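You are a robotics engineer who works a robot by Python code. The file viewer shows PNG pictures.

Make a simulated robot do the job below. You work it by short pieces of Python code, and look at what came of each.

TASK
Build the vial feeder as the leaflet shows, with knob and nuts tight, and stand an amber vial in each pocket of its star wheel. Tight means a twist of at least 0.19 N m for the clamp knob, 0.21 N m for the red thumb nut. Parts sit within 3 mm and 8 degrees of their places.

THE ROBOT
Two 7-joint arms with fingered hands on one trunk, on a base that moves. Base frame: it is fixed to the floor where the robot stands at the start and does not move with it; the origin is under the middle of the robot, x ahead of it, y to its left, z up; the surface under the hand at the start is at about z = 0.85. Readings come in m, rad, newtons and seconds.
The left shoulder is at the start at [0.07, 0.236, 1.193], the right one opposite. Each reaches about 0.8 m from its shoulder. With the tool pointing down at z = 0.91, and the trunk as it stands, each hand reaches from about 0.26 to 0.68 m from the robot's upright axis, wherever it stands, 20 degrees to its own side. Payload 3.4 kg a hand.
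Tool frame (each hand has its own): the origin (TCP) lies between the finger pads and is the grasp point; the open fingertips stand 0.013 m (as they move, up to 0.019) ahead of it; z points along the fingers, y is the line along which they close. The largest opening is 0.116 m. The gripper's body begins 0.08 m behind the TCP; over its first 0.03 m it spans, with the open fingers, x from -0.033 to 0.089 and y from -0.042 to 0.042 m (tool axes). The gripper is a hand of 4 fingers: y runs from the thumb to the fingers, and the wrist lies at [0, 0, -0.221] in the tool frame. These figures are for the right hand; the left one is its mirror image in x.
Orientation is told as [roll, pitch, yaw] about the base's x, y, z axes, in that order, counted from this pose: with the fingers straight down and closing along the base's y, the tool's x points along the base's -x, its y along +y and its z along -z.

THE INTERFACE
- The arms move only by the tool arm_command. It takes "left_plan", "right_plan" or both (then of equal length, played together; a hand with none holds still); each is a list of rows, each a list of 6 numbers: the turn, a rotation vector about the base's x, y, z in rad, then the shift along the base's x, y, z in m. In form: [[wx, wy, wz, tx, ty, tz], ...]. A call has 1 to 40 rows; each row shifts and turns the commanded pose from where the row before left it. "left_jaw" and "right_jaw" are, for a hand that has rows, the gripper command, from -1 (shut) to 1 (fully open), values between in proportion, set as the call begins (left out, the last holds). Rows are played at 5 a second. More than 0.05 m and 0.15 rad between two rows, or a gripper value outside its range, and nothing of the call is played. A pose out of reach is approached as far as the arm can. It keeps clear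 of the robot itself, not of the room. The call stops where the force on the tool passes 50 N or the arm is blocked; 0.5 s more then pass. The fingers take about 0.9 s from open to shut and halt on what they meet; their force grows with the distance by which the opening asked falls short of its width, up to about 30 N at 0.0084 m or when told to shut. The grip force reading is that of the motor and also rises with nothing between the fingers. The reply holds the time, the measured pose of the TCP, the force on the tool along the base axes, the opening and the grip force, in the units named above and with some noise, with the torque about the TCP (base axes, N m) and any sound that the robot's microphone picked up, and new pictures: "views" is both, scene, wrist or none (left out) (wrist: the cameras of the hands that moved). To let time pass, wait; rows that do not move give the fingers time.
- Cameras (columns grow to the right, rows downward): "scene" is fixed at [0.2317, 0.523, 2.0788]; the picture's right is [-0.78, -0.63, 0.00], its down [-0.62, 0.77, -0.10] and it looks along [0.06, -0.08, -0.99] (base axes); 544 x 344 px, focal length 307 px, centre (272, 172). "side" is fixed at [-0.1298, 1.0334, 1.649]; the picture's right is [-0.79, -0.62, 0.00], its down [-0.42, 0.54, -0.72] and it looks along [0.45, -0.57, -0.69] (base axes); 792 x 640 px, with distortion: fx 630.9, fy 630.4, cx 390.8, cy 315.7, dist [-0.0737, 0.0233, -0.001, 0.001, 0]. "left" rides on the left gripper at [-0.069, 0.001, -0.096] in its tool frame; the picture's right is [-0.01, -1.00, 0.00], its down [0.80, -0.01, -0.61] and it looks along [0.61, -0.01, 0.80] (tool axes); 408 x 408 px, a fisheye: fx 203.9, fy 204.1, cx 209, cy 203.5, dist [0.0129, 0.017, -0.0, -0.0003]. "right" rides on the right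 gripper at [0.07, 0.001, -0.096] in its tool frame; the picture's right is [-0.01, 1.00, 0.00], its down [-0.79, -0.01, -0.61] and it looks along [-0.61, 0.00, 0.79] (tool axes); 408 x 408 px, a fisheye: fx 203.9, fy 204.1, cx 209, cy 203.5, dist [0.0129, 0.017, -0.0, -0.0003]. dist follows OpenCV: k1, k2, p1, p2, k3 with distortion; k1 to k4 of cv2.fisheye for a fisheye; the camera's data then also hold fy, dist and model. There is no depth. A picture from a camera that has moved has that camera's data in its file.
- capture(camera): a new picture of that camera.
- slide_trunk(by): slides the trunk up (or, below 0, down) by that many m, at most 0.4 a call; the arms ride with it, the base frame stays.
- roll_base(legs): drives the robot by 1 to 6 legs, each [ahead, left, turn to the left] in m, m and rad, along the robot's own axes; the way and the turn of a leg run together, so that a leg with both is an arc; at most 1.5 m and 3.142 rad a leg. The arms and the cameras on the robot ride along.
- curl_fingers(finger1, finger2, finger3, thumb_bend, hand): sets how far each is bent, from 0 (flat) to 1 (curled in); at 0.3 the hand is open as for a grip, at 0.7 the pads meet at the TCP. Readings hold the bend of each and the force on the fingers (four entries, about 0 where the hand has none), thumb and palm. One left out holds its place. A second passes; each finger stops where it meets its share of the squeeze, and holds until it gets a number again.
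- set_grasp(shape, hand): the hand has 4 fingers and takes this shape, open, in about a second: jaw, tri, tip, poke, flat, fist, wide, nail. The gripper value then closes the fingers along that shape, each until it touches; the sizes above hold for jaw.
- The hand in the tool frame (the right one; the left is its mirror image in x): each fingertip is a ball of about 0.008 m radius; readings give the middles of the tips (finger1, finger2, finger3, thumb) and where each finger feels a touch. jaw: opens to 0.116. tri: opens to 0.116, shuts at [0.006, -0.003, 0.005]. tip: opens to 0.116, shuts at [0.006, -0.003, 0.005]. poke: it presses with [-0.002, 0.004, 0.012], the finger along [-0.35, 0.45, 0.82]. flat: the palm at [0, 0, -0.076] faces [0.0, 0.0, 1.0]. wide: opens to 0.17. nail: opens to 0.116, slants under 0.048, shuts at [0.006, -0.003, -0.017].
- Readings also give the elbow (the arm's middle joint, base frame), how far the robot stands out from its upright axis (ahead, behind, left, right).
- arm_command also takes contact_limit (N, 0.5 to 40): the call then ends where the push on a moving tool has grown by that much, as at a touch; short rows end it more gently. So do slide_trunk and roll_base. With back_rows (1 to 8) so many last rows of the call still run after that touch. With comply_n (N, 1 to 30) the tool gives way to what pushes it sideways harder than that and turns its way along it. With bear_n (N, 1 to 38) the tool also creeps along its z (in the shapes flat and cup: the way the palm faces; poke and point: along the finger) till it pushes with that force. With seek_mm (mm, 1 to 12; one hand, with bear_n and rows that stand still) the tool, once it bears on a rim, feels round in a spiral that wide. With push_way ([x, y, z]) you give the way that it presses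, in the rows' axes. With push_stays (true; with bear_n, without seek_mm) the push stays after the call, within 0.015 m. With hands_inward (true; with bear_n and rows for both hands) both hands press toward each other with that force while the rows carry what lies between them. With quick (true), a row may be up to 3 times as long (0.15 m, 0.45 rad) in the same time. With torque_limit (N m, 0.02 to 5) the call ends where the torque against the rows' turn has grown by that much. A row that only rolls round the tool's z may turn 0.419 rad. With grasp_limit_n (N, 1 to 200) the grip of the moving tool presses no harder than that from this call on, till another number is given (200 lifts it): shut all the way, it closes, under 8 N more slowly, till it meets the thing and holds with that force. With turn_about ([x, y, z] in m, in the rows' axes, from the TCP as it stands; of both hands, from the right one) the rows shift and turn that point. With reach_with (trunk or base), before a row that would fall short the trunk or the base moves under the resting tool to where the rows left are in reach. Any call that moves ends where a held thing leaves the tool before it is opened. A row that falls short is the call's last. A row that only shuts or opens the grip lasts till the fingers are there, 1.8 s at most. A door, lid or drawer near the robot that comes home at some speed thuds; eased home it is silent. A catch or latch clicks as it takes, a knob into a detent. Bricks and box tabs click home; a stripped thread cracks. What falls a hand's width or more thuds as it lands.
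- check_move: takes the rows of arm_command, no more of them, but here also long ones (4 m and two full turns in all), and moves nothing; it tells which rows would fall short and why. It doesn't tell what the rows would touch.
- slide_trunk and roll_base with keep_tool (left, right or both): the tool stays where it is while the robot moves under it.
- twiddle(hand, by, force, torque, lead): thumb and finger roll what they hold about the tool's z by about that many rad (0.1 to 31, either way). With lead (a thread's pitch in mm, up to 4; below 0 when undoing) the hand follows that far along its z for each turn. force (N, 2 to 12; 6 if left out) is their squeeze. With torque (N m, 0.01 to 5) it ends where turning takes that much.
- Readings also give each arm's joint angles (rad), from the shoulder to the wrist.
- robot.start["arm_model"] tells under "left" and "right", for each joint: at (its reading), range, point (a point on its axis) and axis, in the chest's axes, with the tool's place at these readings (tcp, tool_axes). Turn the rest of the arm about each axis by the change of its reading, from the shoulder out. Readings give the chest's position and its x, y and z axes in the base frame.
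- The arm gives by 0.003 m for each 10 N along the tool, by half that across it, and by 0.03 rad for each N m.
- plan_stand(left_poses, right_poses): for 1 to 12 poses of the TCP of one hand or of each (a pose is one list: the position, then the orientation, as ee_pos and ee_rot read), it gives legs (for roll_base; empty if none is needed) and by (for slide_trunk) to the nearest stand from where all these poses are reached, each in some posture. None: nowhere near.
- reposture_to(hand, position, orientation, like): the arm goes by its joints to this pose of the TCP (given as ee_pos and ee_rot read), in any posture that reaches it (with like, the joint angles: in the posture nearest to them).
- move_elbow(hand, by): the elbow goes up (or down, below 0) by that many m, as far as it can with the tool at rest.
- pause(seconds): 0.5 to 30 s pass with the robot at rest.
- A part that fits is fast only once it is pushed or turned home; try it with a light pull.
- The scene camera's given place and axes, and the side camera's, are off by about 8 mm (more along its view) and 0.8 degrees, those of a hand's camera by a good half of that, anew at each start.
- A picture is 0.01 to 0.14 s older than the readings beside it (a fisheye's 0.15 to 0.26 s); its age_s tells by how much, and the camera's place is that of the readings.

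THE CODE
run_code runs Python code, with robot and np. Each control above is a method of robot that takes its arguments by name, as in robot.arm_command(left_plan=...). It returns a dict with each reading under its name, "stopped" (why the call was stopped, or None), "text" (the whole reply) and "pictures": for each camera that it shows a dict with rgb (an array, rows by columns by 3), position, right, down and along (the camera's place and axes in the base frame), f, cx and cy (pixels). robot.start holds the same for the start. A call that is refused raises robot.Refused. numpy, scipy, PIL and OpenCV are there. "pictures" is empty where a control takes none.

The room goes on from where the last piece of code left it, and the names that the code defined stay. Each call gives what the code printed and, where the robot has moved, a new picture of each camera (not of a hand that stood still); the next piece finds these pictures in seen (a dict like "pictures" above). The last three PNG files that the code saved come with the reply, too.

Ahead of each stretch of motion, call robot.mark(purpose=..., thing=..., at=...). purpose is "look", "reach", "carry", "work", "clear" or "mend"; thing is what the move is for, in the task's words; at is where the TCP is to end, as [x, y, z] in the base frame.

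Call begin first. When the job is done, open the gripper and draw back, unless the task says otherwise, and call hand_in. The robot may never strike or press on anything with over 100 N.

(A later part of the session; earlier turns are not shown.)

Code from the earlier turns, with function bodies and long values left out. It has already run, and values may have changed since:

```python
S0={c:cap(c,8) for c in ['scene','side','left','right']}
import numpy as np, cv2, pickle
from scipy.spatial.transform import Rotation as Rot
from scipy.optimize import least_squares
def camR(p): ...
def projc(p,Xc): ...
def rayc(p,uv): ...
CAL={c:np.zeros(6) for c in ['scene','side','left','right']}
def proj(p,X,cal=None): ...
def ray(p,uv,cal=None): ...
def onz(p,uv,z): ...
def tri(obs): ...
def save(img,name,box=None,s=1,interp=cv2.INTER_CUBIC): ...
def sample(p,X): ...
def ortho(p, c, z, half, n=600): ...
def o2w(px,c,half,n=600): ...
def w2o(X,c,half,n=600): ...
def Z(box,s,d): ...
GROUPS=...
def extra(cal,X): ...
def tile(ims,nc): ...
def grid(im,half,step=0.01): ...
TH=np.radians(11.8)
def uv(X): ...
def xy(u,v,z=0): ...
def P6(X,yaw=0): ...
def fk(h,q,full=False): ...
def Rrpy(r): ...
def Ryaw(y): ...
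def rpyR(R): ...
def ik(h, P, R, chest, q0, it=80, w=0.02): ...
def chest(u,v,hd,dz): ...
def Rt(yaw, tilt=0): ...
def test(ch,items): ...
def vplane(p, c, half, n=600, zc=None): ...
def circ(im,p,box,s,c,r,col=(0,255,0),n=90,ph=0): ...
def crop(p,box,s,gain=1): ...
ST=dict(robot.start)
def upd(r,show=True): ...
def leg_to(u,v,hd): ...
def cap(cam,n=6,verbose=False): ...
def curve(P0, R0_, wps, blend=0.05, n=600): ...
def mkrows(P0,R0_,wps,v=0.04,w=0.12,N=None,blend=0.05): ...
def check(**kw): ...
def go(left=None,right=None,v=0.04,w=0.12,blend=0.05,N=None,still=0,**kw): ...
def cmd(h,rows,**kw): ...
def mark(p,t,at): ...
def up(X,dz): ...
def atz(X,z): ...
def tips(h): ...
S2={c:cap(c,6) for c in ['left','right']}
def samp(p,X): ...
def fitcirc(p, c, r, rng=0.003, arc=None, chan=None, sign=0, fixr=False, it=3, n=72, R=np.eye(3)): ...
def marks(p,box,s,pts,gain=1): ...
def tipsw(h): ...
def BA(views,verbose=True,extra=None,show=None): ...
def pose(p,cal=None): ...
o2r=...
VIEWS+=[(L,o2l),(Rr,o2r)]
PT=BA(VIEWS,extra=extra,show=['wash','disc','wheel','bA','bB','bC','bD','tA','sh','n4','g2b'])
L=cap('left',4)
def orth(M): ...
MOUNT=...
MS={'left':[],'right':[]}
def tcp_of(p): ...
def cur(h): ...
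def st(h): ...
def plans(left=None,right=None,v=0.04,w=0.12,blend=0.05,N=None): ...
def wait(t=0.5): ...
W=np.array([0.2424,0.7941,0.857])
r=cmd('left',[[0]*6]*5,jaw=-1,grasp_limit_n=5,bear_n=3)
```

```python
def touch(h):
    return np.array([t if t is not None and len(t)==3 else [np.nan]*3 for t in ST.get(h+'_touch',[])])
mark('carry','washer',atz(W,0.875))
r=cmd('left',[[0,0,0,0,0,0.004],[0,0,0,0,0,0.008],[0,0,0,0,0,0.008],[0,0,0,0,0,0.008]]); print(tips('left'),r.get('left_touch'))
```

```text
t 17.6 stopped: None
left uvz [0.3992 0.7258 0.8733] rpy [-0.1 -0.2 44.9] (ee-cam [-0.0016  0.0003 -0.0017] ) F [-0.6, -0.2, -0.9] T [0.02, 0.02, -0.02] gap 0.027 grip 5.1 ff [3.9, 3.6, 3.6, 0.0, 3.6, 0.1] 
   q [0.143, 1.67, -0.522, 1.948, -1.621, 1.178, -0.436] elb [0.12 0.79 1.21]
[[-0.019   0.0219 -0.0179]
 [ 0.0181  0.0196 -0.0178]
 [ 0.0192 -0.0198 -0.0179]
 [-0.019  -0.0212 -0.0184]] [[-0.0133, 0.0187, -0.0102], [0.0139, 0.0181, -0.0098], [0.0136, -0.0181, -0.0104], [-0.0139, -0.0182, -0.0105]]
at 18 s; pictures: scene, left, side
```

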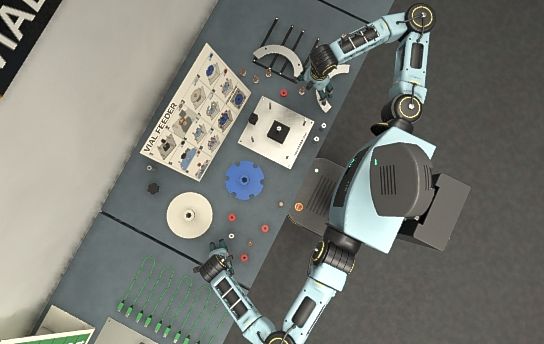

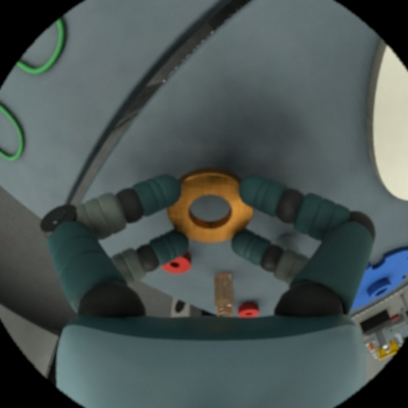

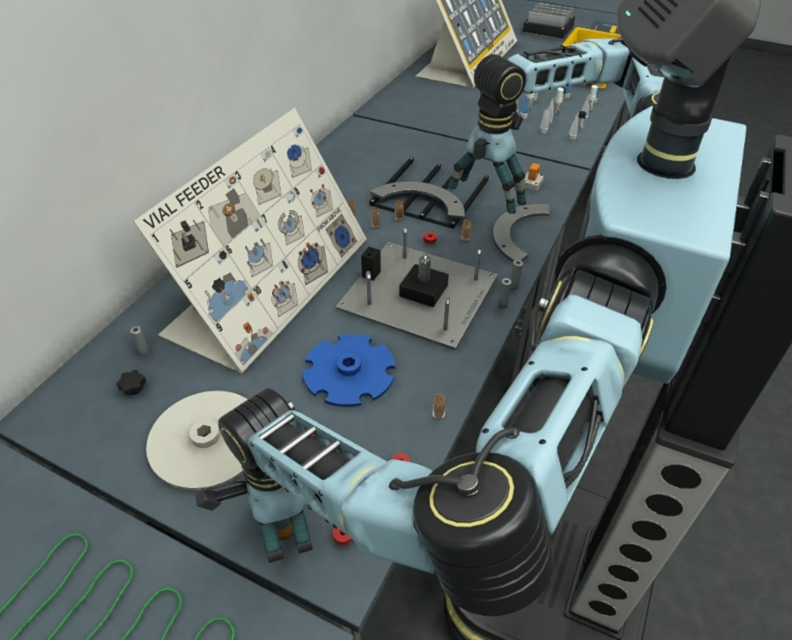

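```python
C0=np.mean([PT['b'+a] for a in 'ABCD'],0); print(C0)
kw=dict(left=[(atz(W,0.965),None),(atz(C0,0.985),Rt(0),0.04),(atz(C0,0.95),Rt(0))])
check(**kw)
mark('carry','washer',atz(C0,0.95))
r=go(**kw,v=0.035,still=2); print(tips('left'),r.get('left_touch'))
L=cap('left',5); Rr=cap('right',5); S3={'left':L,'right':Rr}
save(marks(L,(60,40,360,320),4.5,{**{k:PT[k] for k in ['sh','bA','bB','bC','bD','tA','tB','tC','tD','hL','hR','s1','s2','pNL','pNR']},**{'f%d'%i:t for i,t in enumerate(tipsw('left'))}},1.2),'a.png')
save(marks(Rr,(120,190,300,360),7,{k:PT[k] for k in ['sh']},1.2),'b.png')
```

```text
[0.3783 0.2819 0.8587]
20 rows; every row is in reach
left fingertips at the last pose, as now bent (base frame): [[0.391, 0.308, 0.966], [0.354, 0.298, 0.966], [0.362, 0.259, 0.966], [0.4, 0.266, 0.966]]
t 23.3 stopped: None
left uvz [0.4265 0.1985 0.9489] rpy [ 0.1 -0.   0.2] (ee-cam [ 0.      0.0008 -0.0013] ) F [-0.5, -0.3, -1.1] T [0.01, 0.0, -0.04] gap 0.026 grip 5.5 ff [3.6, 2.9, 3.6, 0.0, 3.0, 0.0] 
   q [1.375, 0.021, -1.447, 1.534, -1.775, 1.682, -0.079] elb [0.37 0.5  1.14]
[[-0.0194  0.0206 -0.018 ]
 [ 0.0181  0.0196 -0.0178]
 [ 0.0191 -0.0199 -0.0171]
 [-0.019  -0.0212 -0.0184]] [[-0.014, 0.0177, -0.0104], [0.0145, 0.0181, -0.0089], [0.0144, -0.0193, -0.0091], [-0.0142, -0.0189, -0.0084]]
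at 23 s; pictures: scene, left, side, a.png, b.png
```

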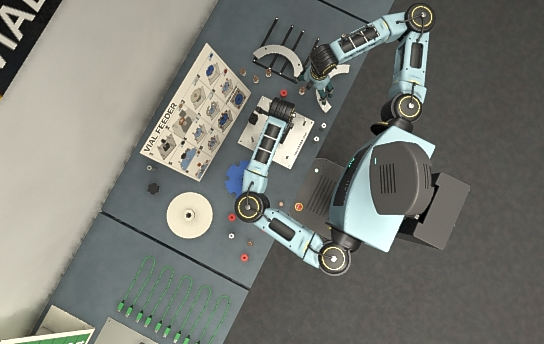

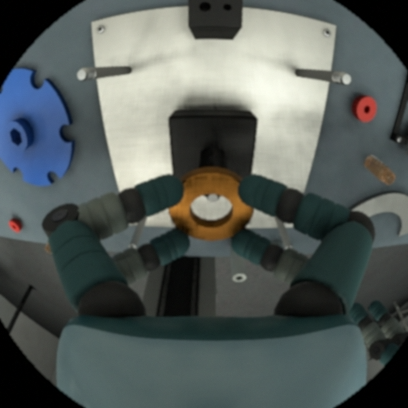

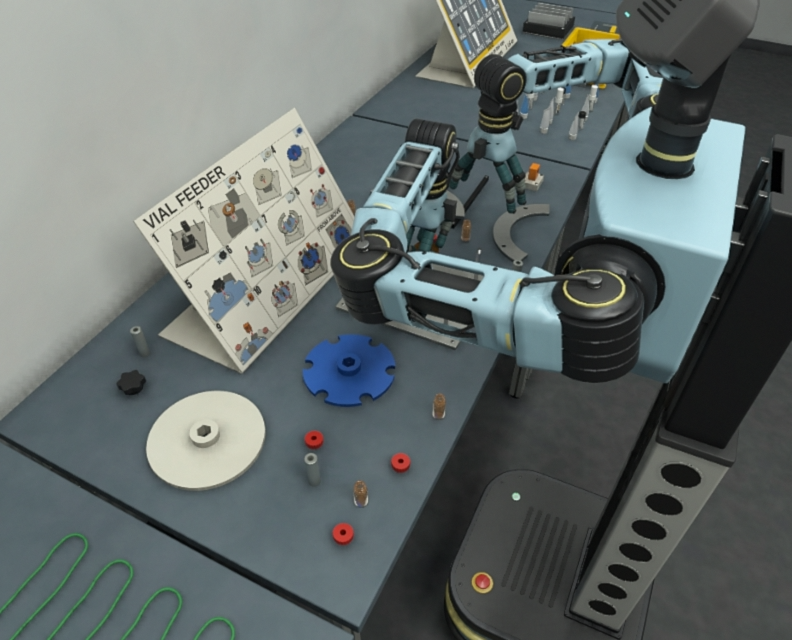

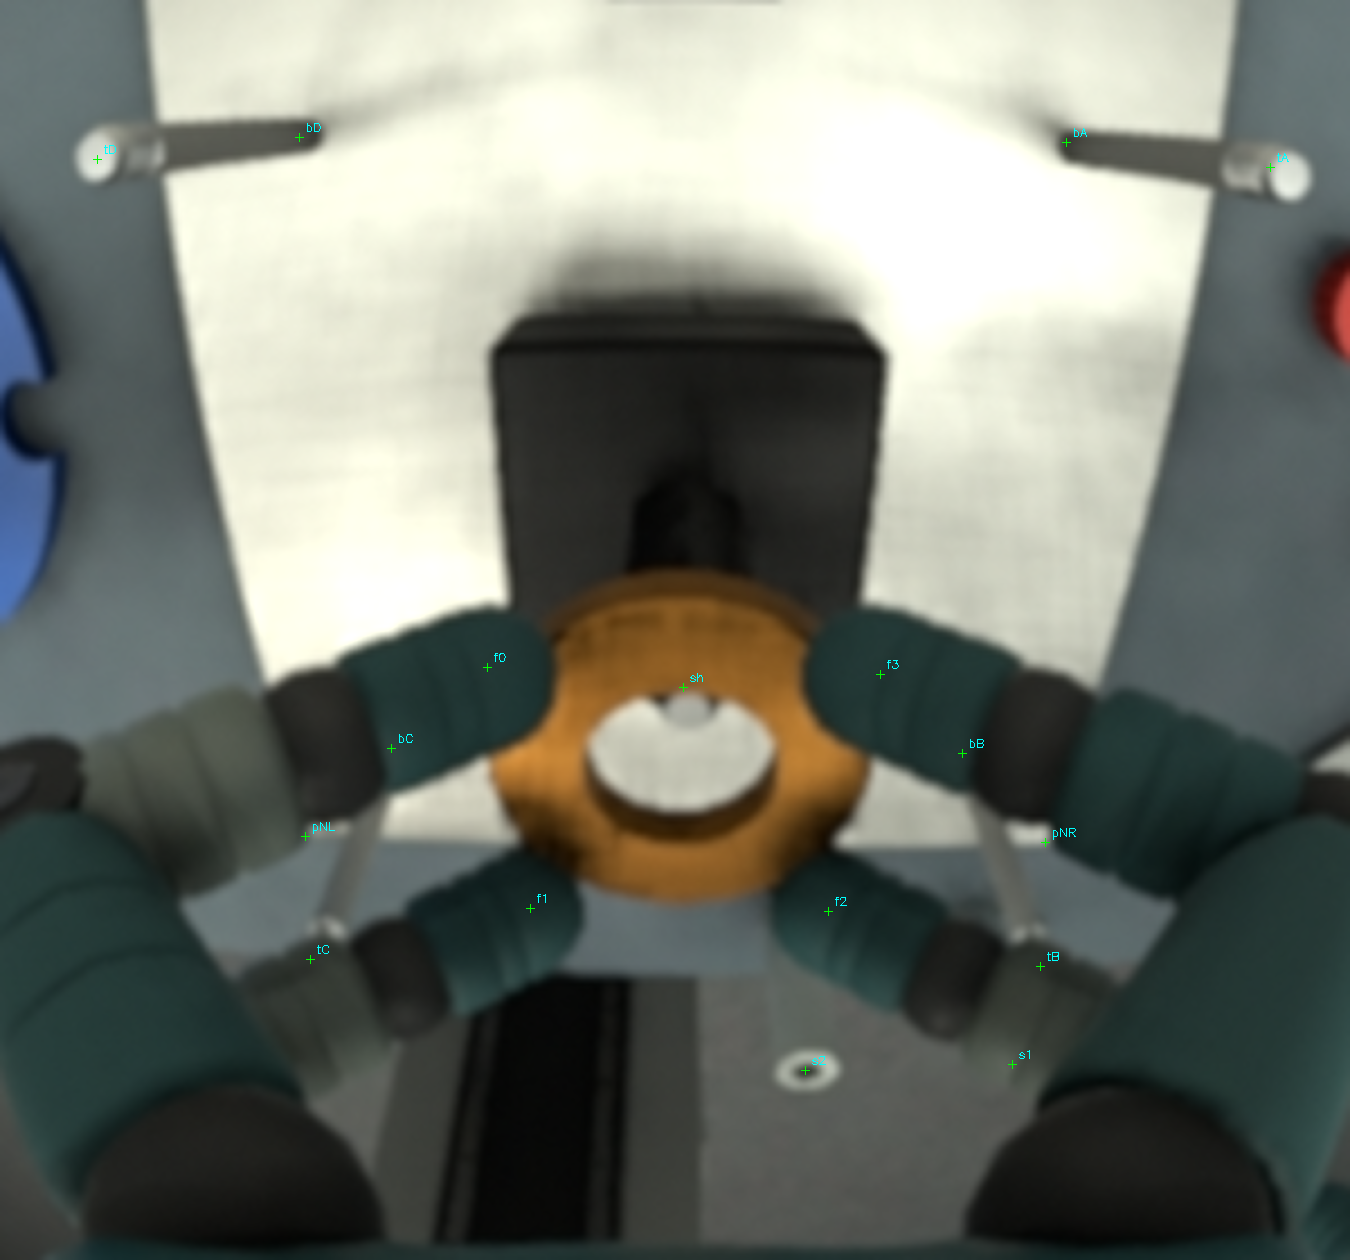

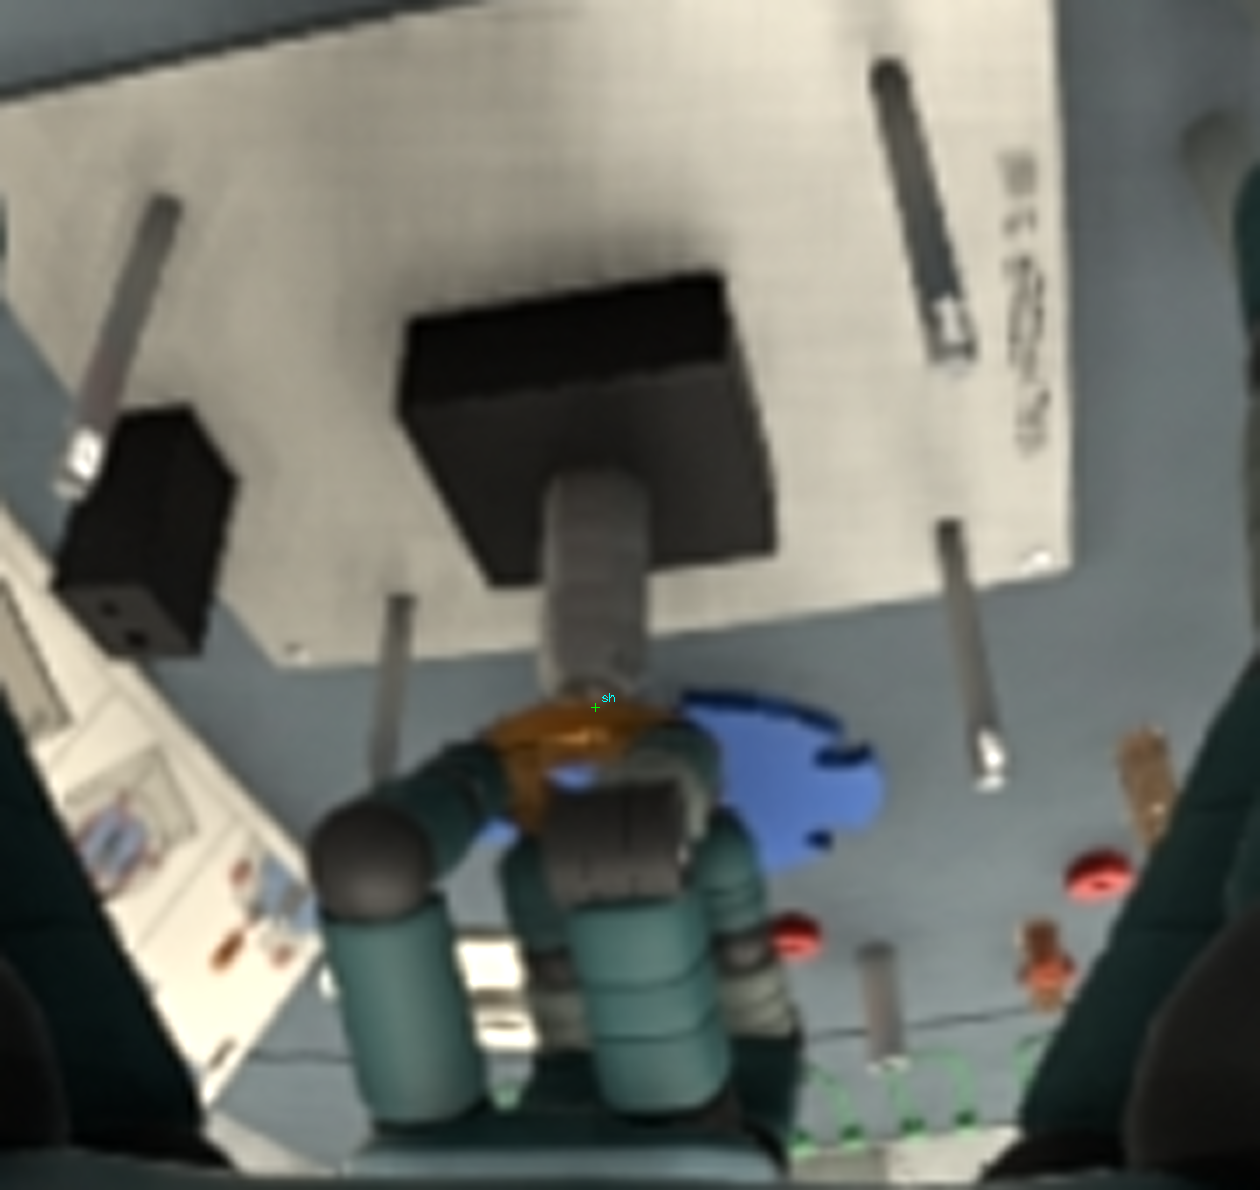

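```python
P,R=cur('left')
for r_,z in [(0.012,-0.012),(0.024,-0.012)]:
    c0=P+R@[0,0,z]
    c,rr,e=fitcirc(L,c0,r_,rng=0.0015,arc=None if r_<0.02 else [(-15,35),(165,215),(92,110),(270,290)]); print(r_,R.T@(c-P),rr,e)
save(marks(L,(70,0,370,130),5,{k:PT[k] for k in ['bA','bD','tA','tD','hL','hR','pFL','pFR','n1']},1.1),'a.png')
save(marks(S2['right'],(120,190,300,330),8,{k:PT[k] for k in ['sh','tA','tB','tC','tD','hL','hR']},1.2),'b.png')
save(marks(L,(160,130,265,250),10,{},1.8),'c.png')
```

```text
0.012 [-0.0003 -0.0001 -0.012 ] 0.011807397731992653 0.00015960842330192682
0.024 [-0.0009  0.0001 -0.012 ] 0.02356833469640048 5.1109746730226835e-05
at 23 s; pictures: a.png, b.png, c.png
```

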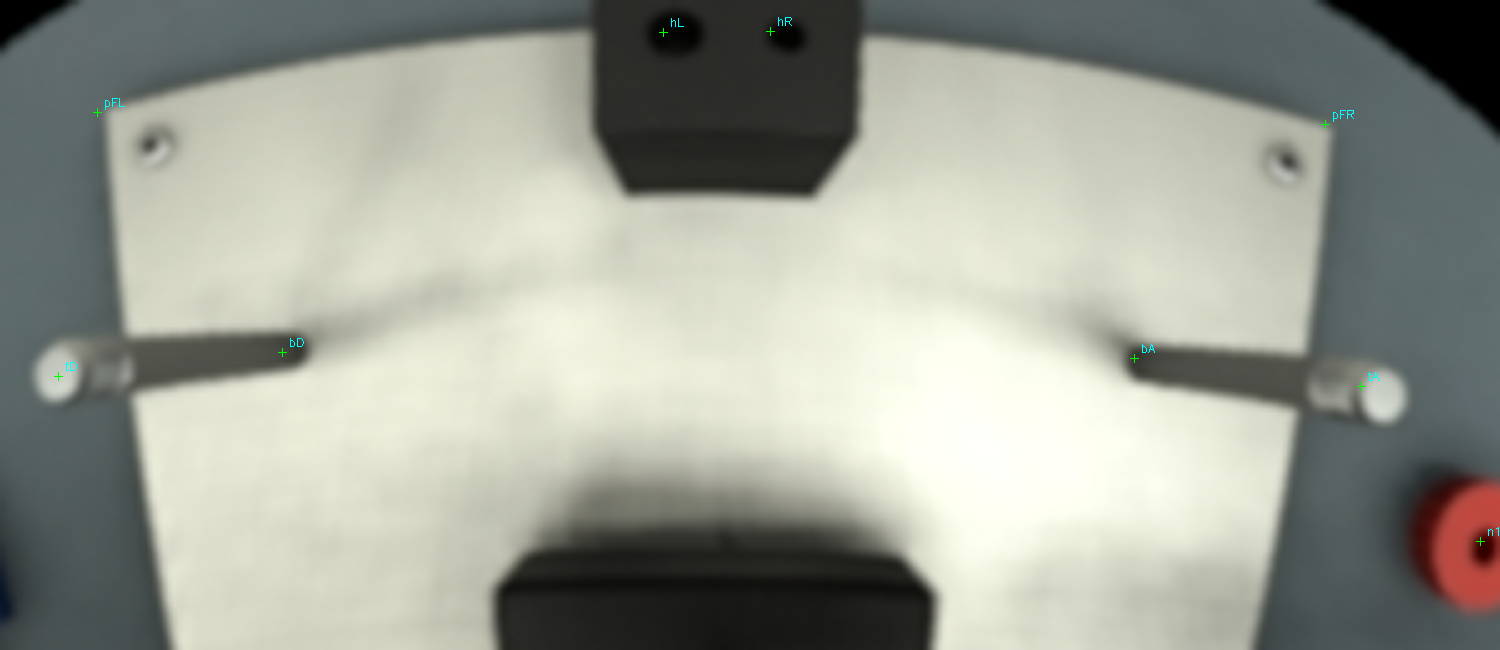

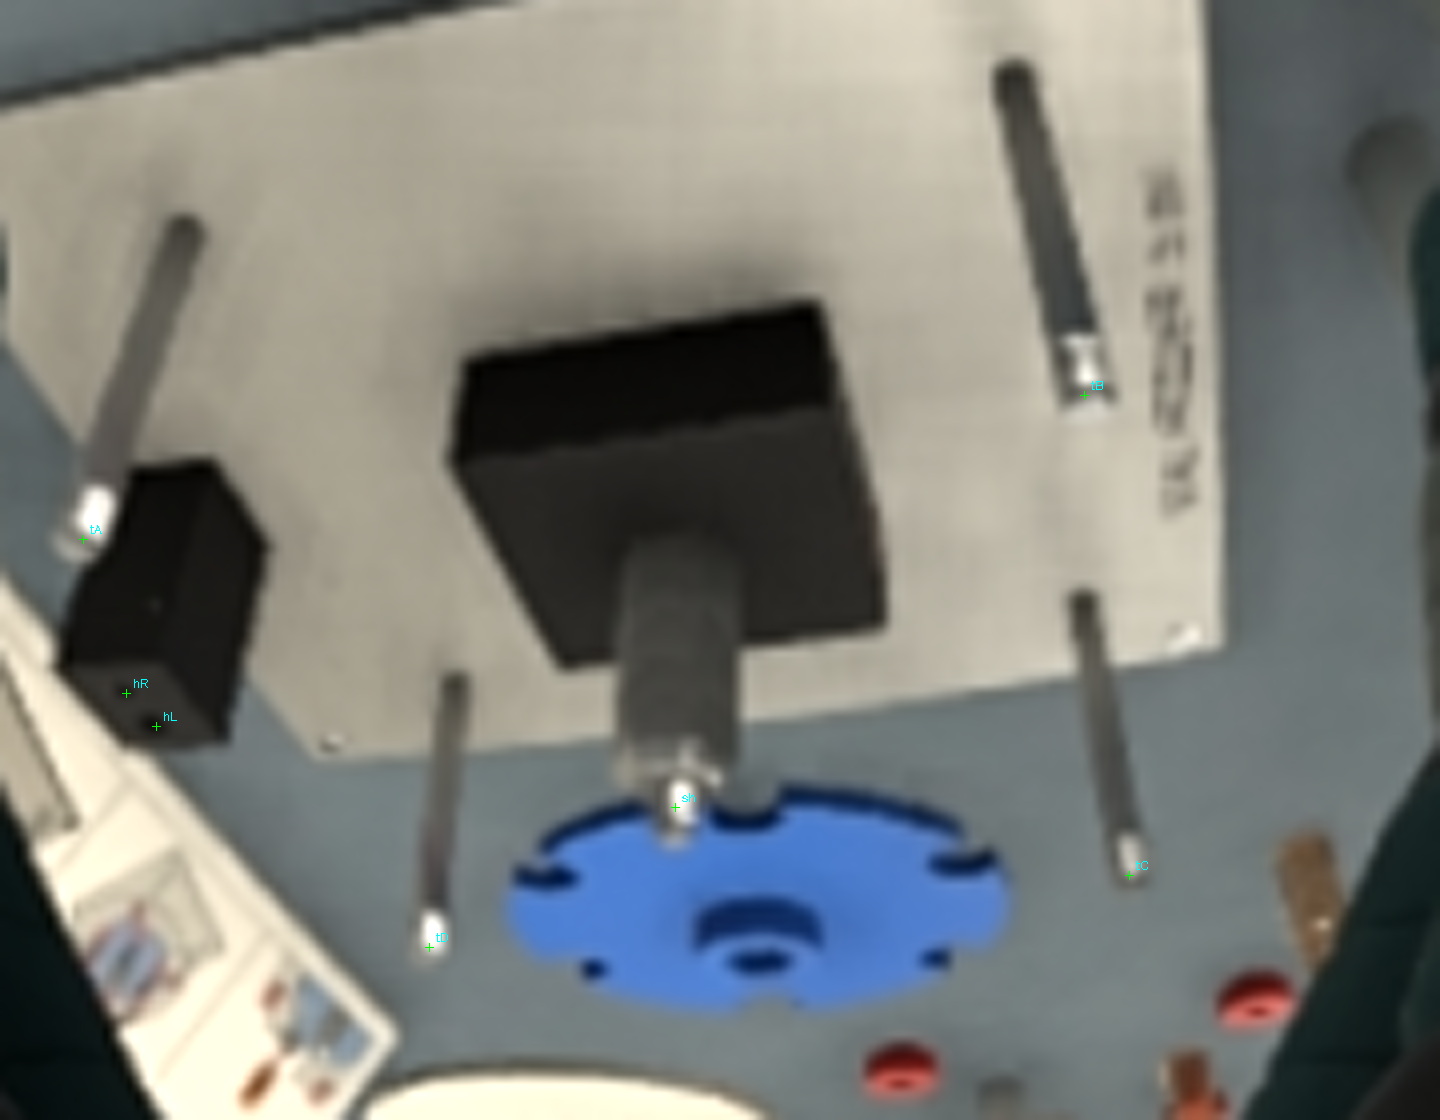

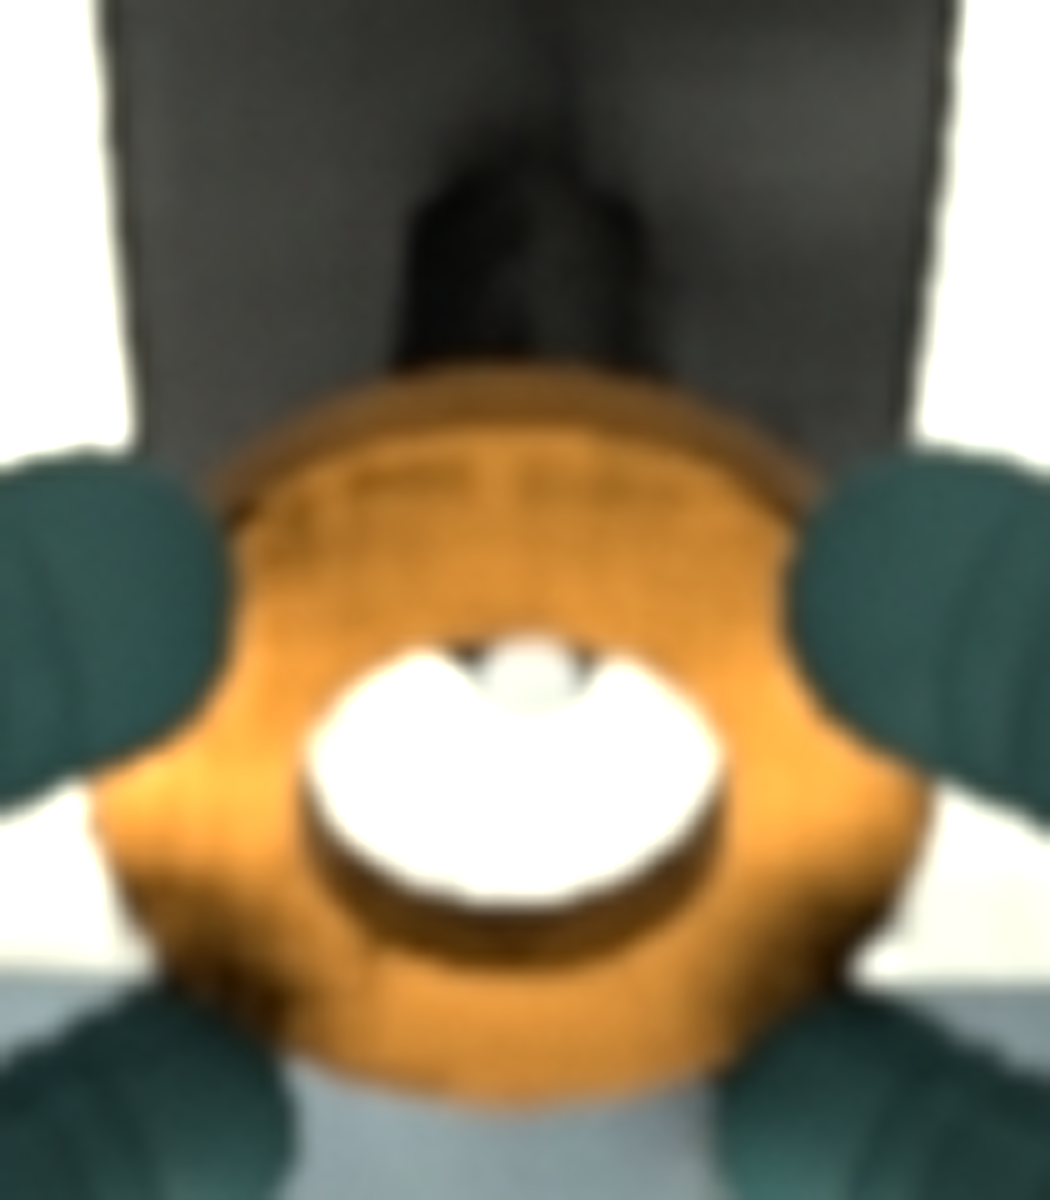

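```python
import inspect
src_ba=r'''
def BA(views,verbose=True,extra=None,show=None,sv=0.0008):
    names=sorted({k for p,o in views for k in o}); names=[k for k in names if sum(k in o for p,o in views)>=2]
    X0=np.array([PT[k] if k in PT else tri([(p,o[k]) for p,o in views if k in o]) for k in names]); cams=['scene','side','left','right']
    hv=[i for i,(p,o) in enumerate(views) if p['cam'] in('left','right')]; nv=len(hv)
    idx=[[names.index(k) for k in o if k in names] for p,o in views]; obs=[np.array([o[k] for k in o if k in names]) for p,o in views]
    def calv(x,i):
        c=x[6*cams.index(views[i][0]['cam']):][:6]
        return c+x[24+6*hv.index(i):][:6] if i in hv else c
    def f(x):
        X=x[24+6*nv:].reshape(-1,3); r=[]
        for i,(p,o) in enumerate(views):
            if len(idx[i]): r.append(((proj(p,X[idx[i]],calv(x,i))-obs[i])/0.35).ravel())
        for i,c in enumerate(cams):
            sp,sr=(0.006,0.009) if c in('scene','side') else (0.004,0.006)
            r.append(x[6*i:6*i+3]/sp); r.append(x[6*i+3:6*i+6]/sr)
        r.append((x[24:24+6*nv].reshape(-1,6)/np.array([sv]*3+[0.0018]*3)).ravel())
        if extra: r.append(extra({c:x[6*i:6*i+6] for i,c in enumerate(cams)},dict(zip(names,X))))
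        return np.concatenate(r)
    s=least_squares(f,np.concatenate([CAL[c] for c in cams]+[views[i][0].get('dcal',np.zeros(6)) for i in hv]+[X0.ravel()]),loss='soft_l1',f_scale=2,x_scale=0.001,max_nfev=25)
    for i,c in enumerate(cams): CAL[c]=s.x[6*i:6*i+6]
    for i in hv: views[i][0]['dcal']=s.x[24+6*hv.index(i):][:6]
    PT.update(zip(names,s.x[24+6*nv:].reshape(-1,3)))
    cov=np.linalg.inv(s.jac.T@s.jac); sg=np.sqrt(np.diag(cov))
    if verbose:
        for i,c in enumerate(cams): print(c,CAL[c],'+-',sg[6*i:6*i+6])
        for i in hv: print(' view',i,views[i][0]['cam'],views[i][0]['dcal'],'rms',np.sqrt(np.mean((proj(views[i][0],np.array([PT[names[j]] for j in idx[i]]),calv(s.x,i))-obs[i])**2)).round(2))
        for k in (show or names): print(k,PT[k],uv(PT[k]),'+-',sg[24+6*nv+3*names.index(k):][:3])
    return PT
'''
exec(src_ba)
def projtool(h,Xt,cal):
    Rm,tm=MOUNT[h]; Rc=Rm@Rot.from_rotvec(cal[3:]).as_matrix(); return projc(S0[h],(np.atleast_2d(Xt)-(tm+Rm@cal[:3]))@Rc)
TOOLOBS=[('left',np.array([0.0001,-0.0002,-0.0112]),proj(L,P+R@[-0.0006,0,-0.012])[0],1.0)]
ZFIX={'wash':(0.8562,0.0008)}
def extra(cal,X):
    r=[]
    for g in GROUPS:
        z=np.array([X[k][2] for k in g]); r+=list((z-z.mean())/0.0003)
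    for a in 'ABCD': r+=list((X['t'+a][:2]-X['b'+a][:2])/0.0003)
    c=np.mean([X['t'+a] for a in 'ABCD'],0)
    if 'sht' in X: r+=list((X['sht'][:2]-c[:2])/0.0001)
    J=np.array([[0,-1],[1,0]]); d={a:X['t'+a][:2]-c[:2] for a in 'ABCD'}
    for a,b in ['AD','DC','CB']: r+=list((J@d[a]-d[b])/0.0001)
    r.append((np.linalg.norm(d['A'])-0.108)/0.0002)
    for h,Xt,q,sg in TOOLOBS: r+=list((projtool(h,Xt,cal[h])[0]-q)/sg)
    for k,(z,sg) in ZFIX.items(): r.append((X[k][2]-z)/sg)
    return np.array(r)
o3=Z((70,0),5,dict(hL=(675,34),hR=(787,36),pFL=(106,110),pFR=(1332,128),tD=(57,375),tA=(1383,396),bD=(295,349),bA=(1142,363),n1=(1484,548)))
o3['sht']=(213.1,197.5); o3['s2']=(60+808/4.5,40+1070/4.5)
o2r.update(Z((120,190),8,dict(sht=(676,832),tA=(80,543),tB=(1087,404),tC=(1131,877),tD=(430,954),hR=(124,692),hL=(154,727),pNL=(1225,648))))
for p,o in VIEWS[:6]:
    for a in 'ABCD': o.pop('t'+a,None) if p['cam']!='side' else None
VIEWS.append((L,o3))
PT=BA(VIEWS,extra=extra,show=['wash','disc','wheel','bA','tA','tB','tC','tD','sht','hL','hR','s2','n1','knob'])
def tcp_rel(p):
    # tool pose implied by the refined pose of this view
    R,t=pose(p); Rm,tm=MOUNT[p['cam']]; cal=CAL[p['cam']]; Rc=Rm@Rot.from_rotvec(cal[3:]).as_matrix(); Rt_=R@Rc.T
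    return t-Rt_@(tm+Rm@cal[:3]),Rt_
P2,R2=tcp_rel(L); print('tcp',uv(P2),np.degrees(rpyR(R2)),'shaft - tcp',uv(PT['sht']-P2))
```

```text
scene [ 0.001   0.0042 -0.0025 -0.0008  0.0087  0.0021] +- [0.0045 0.004  0.002  0.0032 0.0036 0.0017]
side [ 0.0025 -0.0071  0.0018 -0.0024 -0.0009  0.0032] +- [0.0019 0.0019 0.0017 0.0015 0.0016 0.0015]
left [ 0.0004  0.0001 -0.0025  0.01   -0.011   0.0023] +- [0.0006 0.0006 0.0011 0.0019 0.0017 0.0017]
right [ 0.0004 -0.0027  0.0082  0.0009  0.0002 -0.0031] +- [0.0008 0.001  0.001  0.0017 0.0017 0.0018]
 view 2 right [-0.     -0.0001  0.0002 -0.     -0.0002 -0.0026] rms 0.21
 view 3 left [-0.0002  0.0001 -0.0008  0.0014 -0.0002  0.0007] rms 0.18
 view 4 right [-0.0005  0.0001 -0.0001  0.0009 -0.0004  0.0021] rms 0.17
 view 5 left [ 0.0007  0.      0.0003  0.0001 -0.0005  0.0007] rms 0.22
 view 6 left [-0.0003 -0.0004  0.0004  0.0003 -0.0005  0.0002] rms 0.15
 view 7 right [ 0.0005 -0.0001  0.0001 -0.0007  0.0007  0.    ] rms 0.21
 view 8 left [-0.0008 -0.0006 -0.0001 -0.0006  0.0002 -0.0014] rms 0.27
wash [0.2413 0.7936 0.8568] [0.3985 0.7274 0.8568] +- [0.001  0.0008 0.0008]
disc [0.4456 0.7575 0.8716] [0.5911 0.6503 0.8716] +- [0.0011 0.0009 0.0011]
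wheel [0.3638 0.5149 0.8719] [0.4614 0.4296 0.8719] +- [0.0008 0.0007 0.0011]
bA [0.4683 0.2221 0.8574] [0.5038 0.1216 0.8574] +- [0.0008 0.0007 0.001 ]
tA [0.4682 0.222  0.9325] [0.5037 0.1216 0.9325] +- [0.0008 0.0007 0.001 ]
tB [0.3185 0.1911 0.9322] [0.3508 0.1219 0.9322] +- [0.0007 0.0006 0.001 ]
tC [0.2875 0.3408 0.9321] [0.3511 0.2748 0.9321] +- [0.0007 0.0006 0.001 ]
tD [0.4372 0.3718 0.9327] [0.504  0.2745 0.9327] +- [0.0007 0.0006 0.001 ]
sht [0.3779 0.2814 0.9468] [0.4274 0.1982 0.9468] +- [0.0007 0.0006 0.001 ]
hL [0.4859 0.3098 0.9127] [0.539  0.2039 0.9127] +- [0.0008 0.0007 0.001 ]
hR [0.4886 0.2972 0.9127] [0.5391 0.191  0.9127] +- [0.0008 0.0007 0.001 ]
s2 [0.2424 0.2166 0.9098] [0.2815 0.1625 0.9098] +- [0.0008 0.0008 0.001 ]
n1 [0.4648 0.1377 0.8634] [0.4832 0.0397 0.8634] +- [0.0008 0.0007 0.0009]
knob [0.6225 0.7655 0.8679] [0.7658 0.622  0.8679] +- [0.0021 0.0012 0.0023]
tcp [0.427  0.1993 0.9486] [ 0.1499 -0.0029 12.0435] shaft - tcp [ 0.0005 -0.0011 -0.0018]
at 23 s; pictures: none, as the robot has not moved
```

```python
C0=PT['sht'].copy(); d=C0-P2
mark('carry','washer',atz(C0,0.877))
rows=[[0,0,0,d[0],d[1],-0.003]]+[[0,0,0,0,0,-0.005]]*14+[[0,0,0,0,0,-0.002]]*3
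r=cmd('left',rows,contact_limit=2.5); print(tips('left'),r.get('left_touch'))
```

```text
t 26.9 stopped: stopped in row 16 (left hand): the force on the tool changed by as much as was asked; the commanded pose now lies on the row's line, as far along as the tool got
left uvz [0.4279 0.1984 0.8836] rpy [0.1 0.  0.3] (ee-cam [-0.0016 -0.0009  0.0001] ) F [-0.5, 0.0, -0.9] T [0.01, -0.03, -0.04] gap 0.0265 grip 4.6 ff [4.4, 3.5, 4.4, 0.1, 4.2, 0.1] 
   q [1.288, 0.017, -1.546, 1.484, -1.859, 1.566, -0.105] elb [0.36 0.5  1.12]
[[-0.0185  0.0212 -0.0181]
 [ 0.0181  0.0196 -0.0178]
 [ 0.0194 -0.0204 -0.0182]
 [-0.019  -0.0212 -0.0184]] [[-0.0139, 0.0186, -0.0106], [0.0139, 0.0178, -0.0091], [0.0144, -0.0173, -0.0093], [-0.0129, -0.0187, -0.0101]]
at 27 s; pictures: scene, left, side
```

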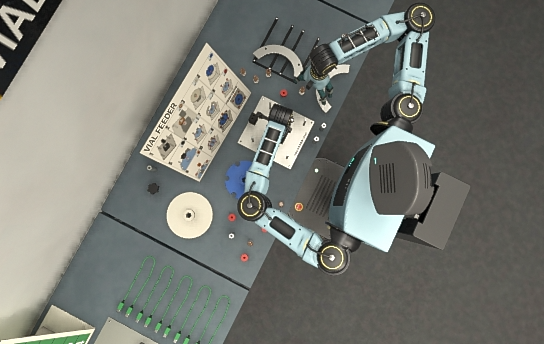

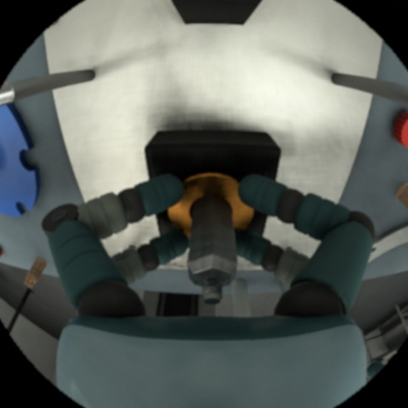

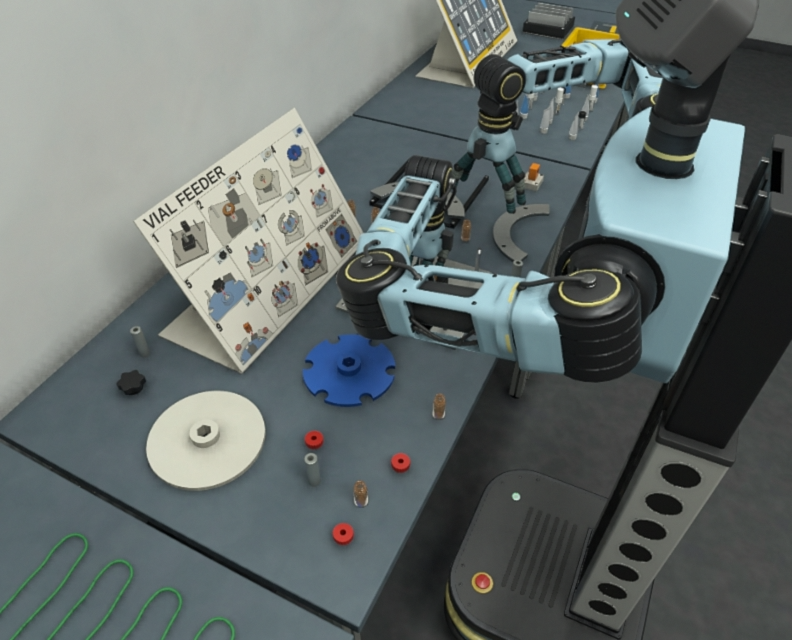

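```python
L=cap('left',5); Rr=cap('right',5); Rr['dcal']=S2['right']['dcal']; Lsh=L
save(crop(L,(130,110,300,330),6,2.0),'a.png')
box=(150,205,260,310); im=crop(Rr,box,11,1.8)
for z,col in [(0.884,(255,0,0)),(0.888,(0,255,0))]: circ(im,Rr,box,11,atz(C0,z),0.024,col)
save(im,'b.png')
for nm,a,b in [('gb FR',(60+884/4.5,40+354/4.5),(120+452/8,190+462/8)),('gb FL',(60+494/4.5,40+351/4.5),(120+565/8,190+669/8))]:
    print(nm,uv(tri([(S3['left'],a),(S2['right'],b)])))
```

```text
gb FR [0.462  0.1639 0.886 ]
gb FL [0.4616 0.2325 0.8871]
at 27 s; pictures: a.png, b.png
```

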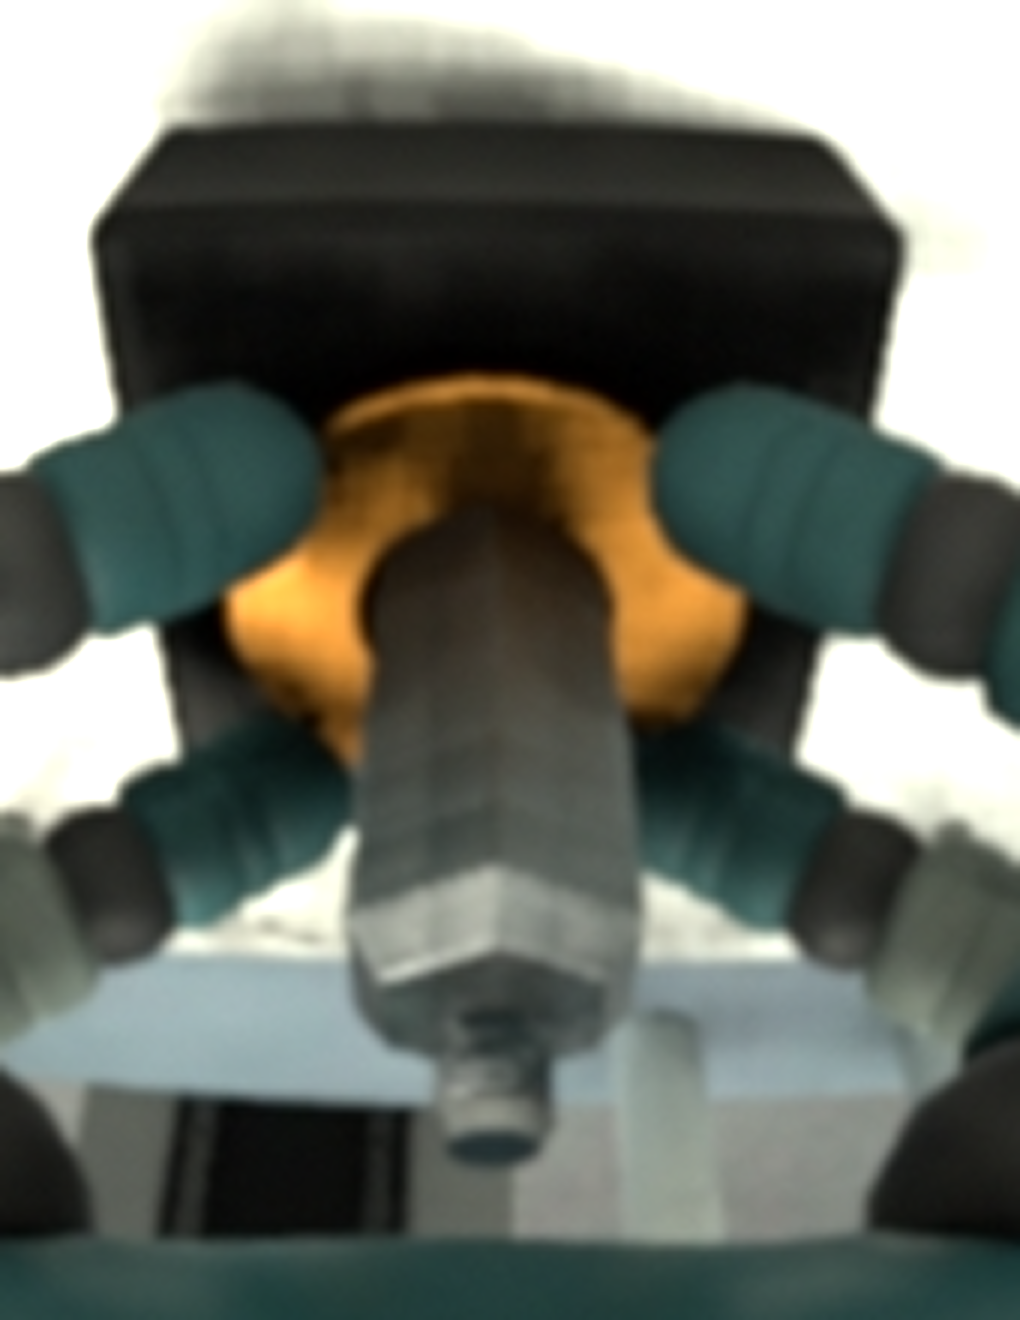

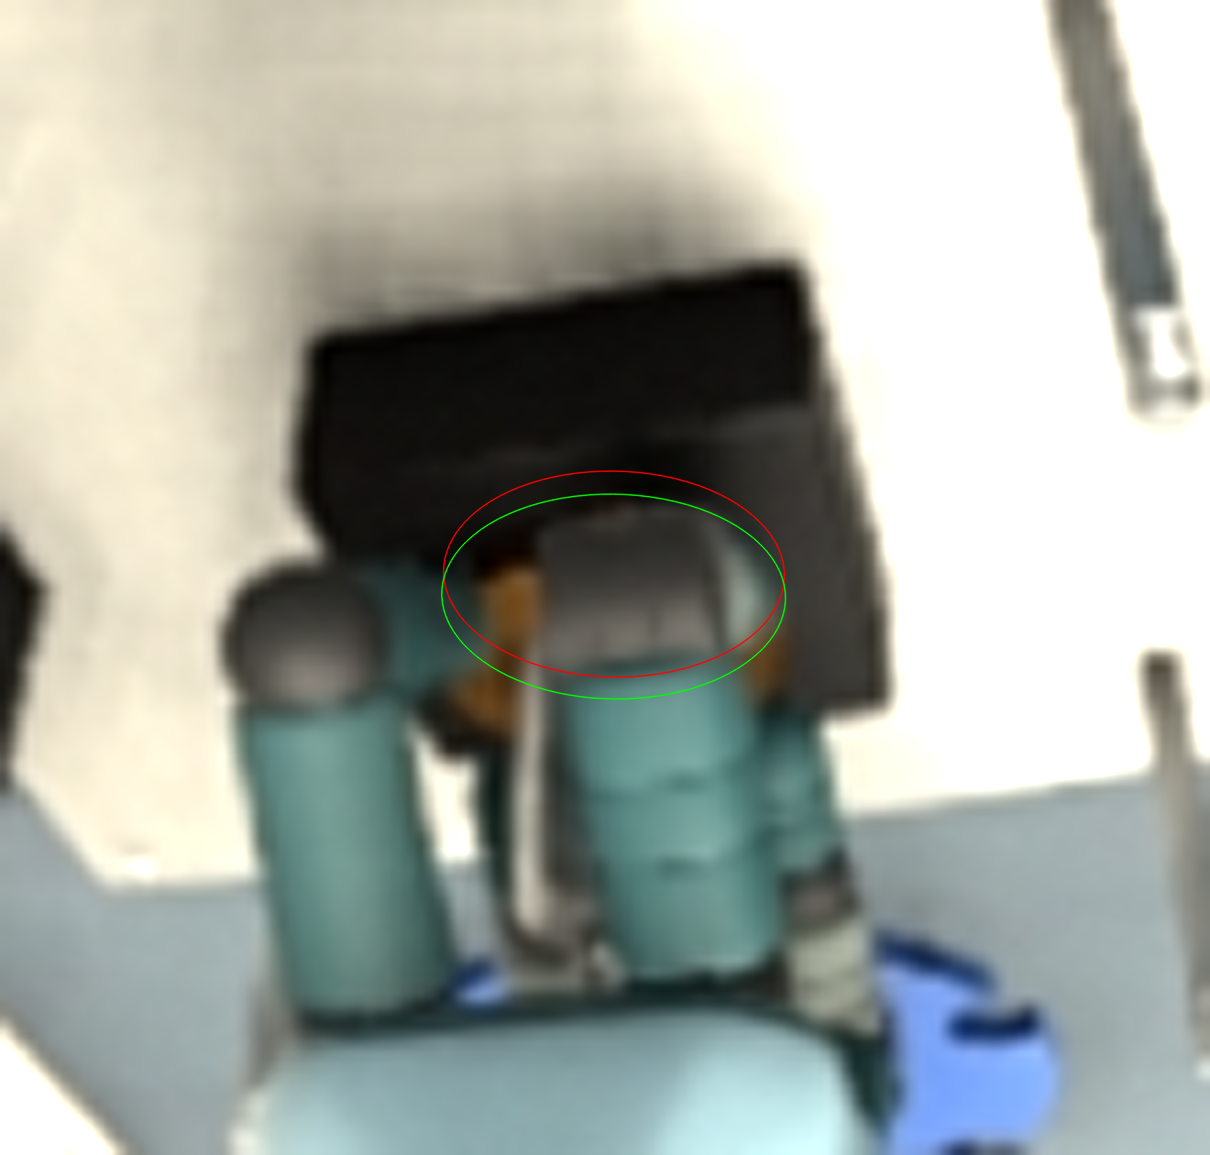

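```python
mark('carry','washer',atz(C0,0.8815))
r=cmd('left',[[0,0,0,0,0,-0.002]])
mark('clear','washer',atz(C0,0.8815))
r=cmd('left',[[0]*6],jaw=-0.33); print(tips('left'))
D=PT['disc'].copy()
kw=dict(left=[(atz(C0,0.985),Rt(0),0.03),(atz(D,0.985),Rt(15),0.06),(atz(D,0.93),Rt(15))])
check(**kw)
if ST['left_finger_gap']>0.034:
    mark('reach','disc',atz(D,0.93))
    r=go(**kw,v=0.04)
    r=upd(robot.set_grasp(shape='jaw',hand='left'))
```

```text
t 27.4 stopped: None
left uvz [0.4278 0.1984 0.8834] rpy [0.1 0.  0.3] (ee-cam [-0.0016 -0.0009  0.0001] ) F [-1.0, 0.7, 1.5] T [-0.04, -0.01, 0.0] gap 0.0265 grip 4.5 ff [4.9, 4.1, 4.7, 0.0, 4.5, 0.0] 
   q [1.286, 0.017, -1.548, 1.482, -1.859, 1.564, -0.106] elb [0.36 0.5  1.12]
t 28.5 stopped: None
left uvz [0.4273 0.1982 0.8827] rpy [ 0.2 -0.   0.2] (ee-cam [ 0.0011 -0.0009 -0.0003] ) F [0.5, -0.3, 0.3] T [-0.01, 0.0, -0.03] gap 0.0386 grip 0.0 ff [0.0, 0.0, 0.0, 0.1, 0.0, 0.1] 
   q [1.285, 0.017, -1.55, 1.48, -1.861, 1.562, -0.106] elb [0.36 0.5  1.12]
[[-0.0184  0.0265 -0.0164]
 [ 0.0188  0.0263 -0.0154]
 [ 0.0187 -0.0261 -0.0159]
 [-0.0187 -0.0263 -0.0157]]
18 rows; every row is in reach
left fingertips at the last pose, as now bent (base frame): [[0.45, 0.788, 0.945], [0.416, 0.771, 0.945], [0.44, 0.725, 0.945], [0.473, 0.742, 0.945]]
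t 33.4 stopped: None
left uvz [0.5915 0.6484 0.9292] rpy [-0.3  0.1 14.9] (ee-cam [ 0.0001  0.0015 -0.0016] ) F [0.7, -0.1, 0.3] T [0.01, -0.01, 0.01] gap 0.0384 grip 0.1 ff [0.0, 0.0, 0.0, 0.0, 0.0, 0.0] 
   q [1.328, 0.885, -1.316, 1.218, -1.733, 1.576, -1.0] elb [0.29 0.71 1.15]
t 34.3 stopped: None
at 34 s; pictures: scene, left, side
```

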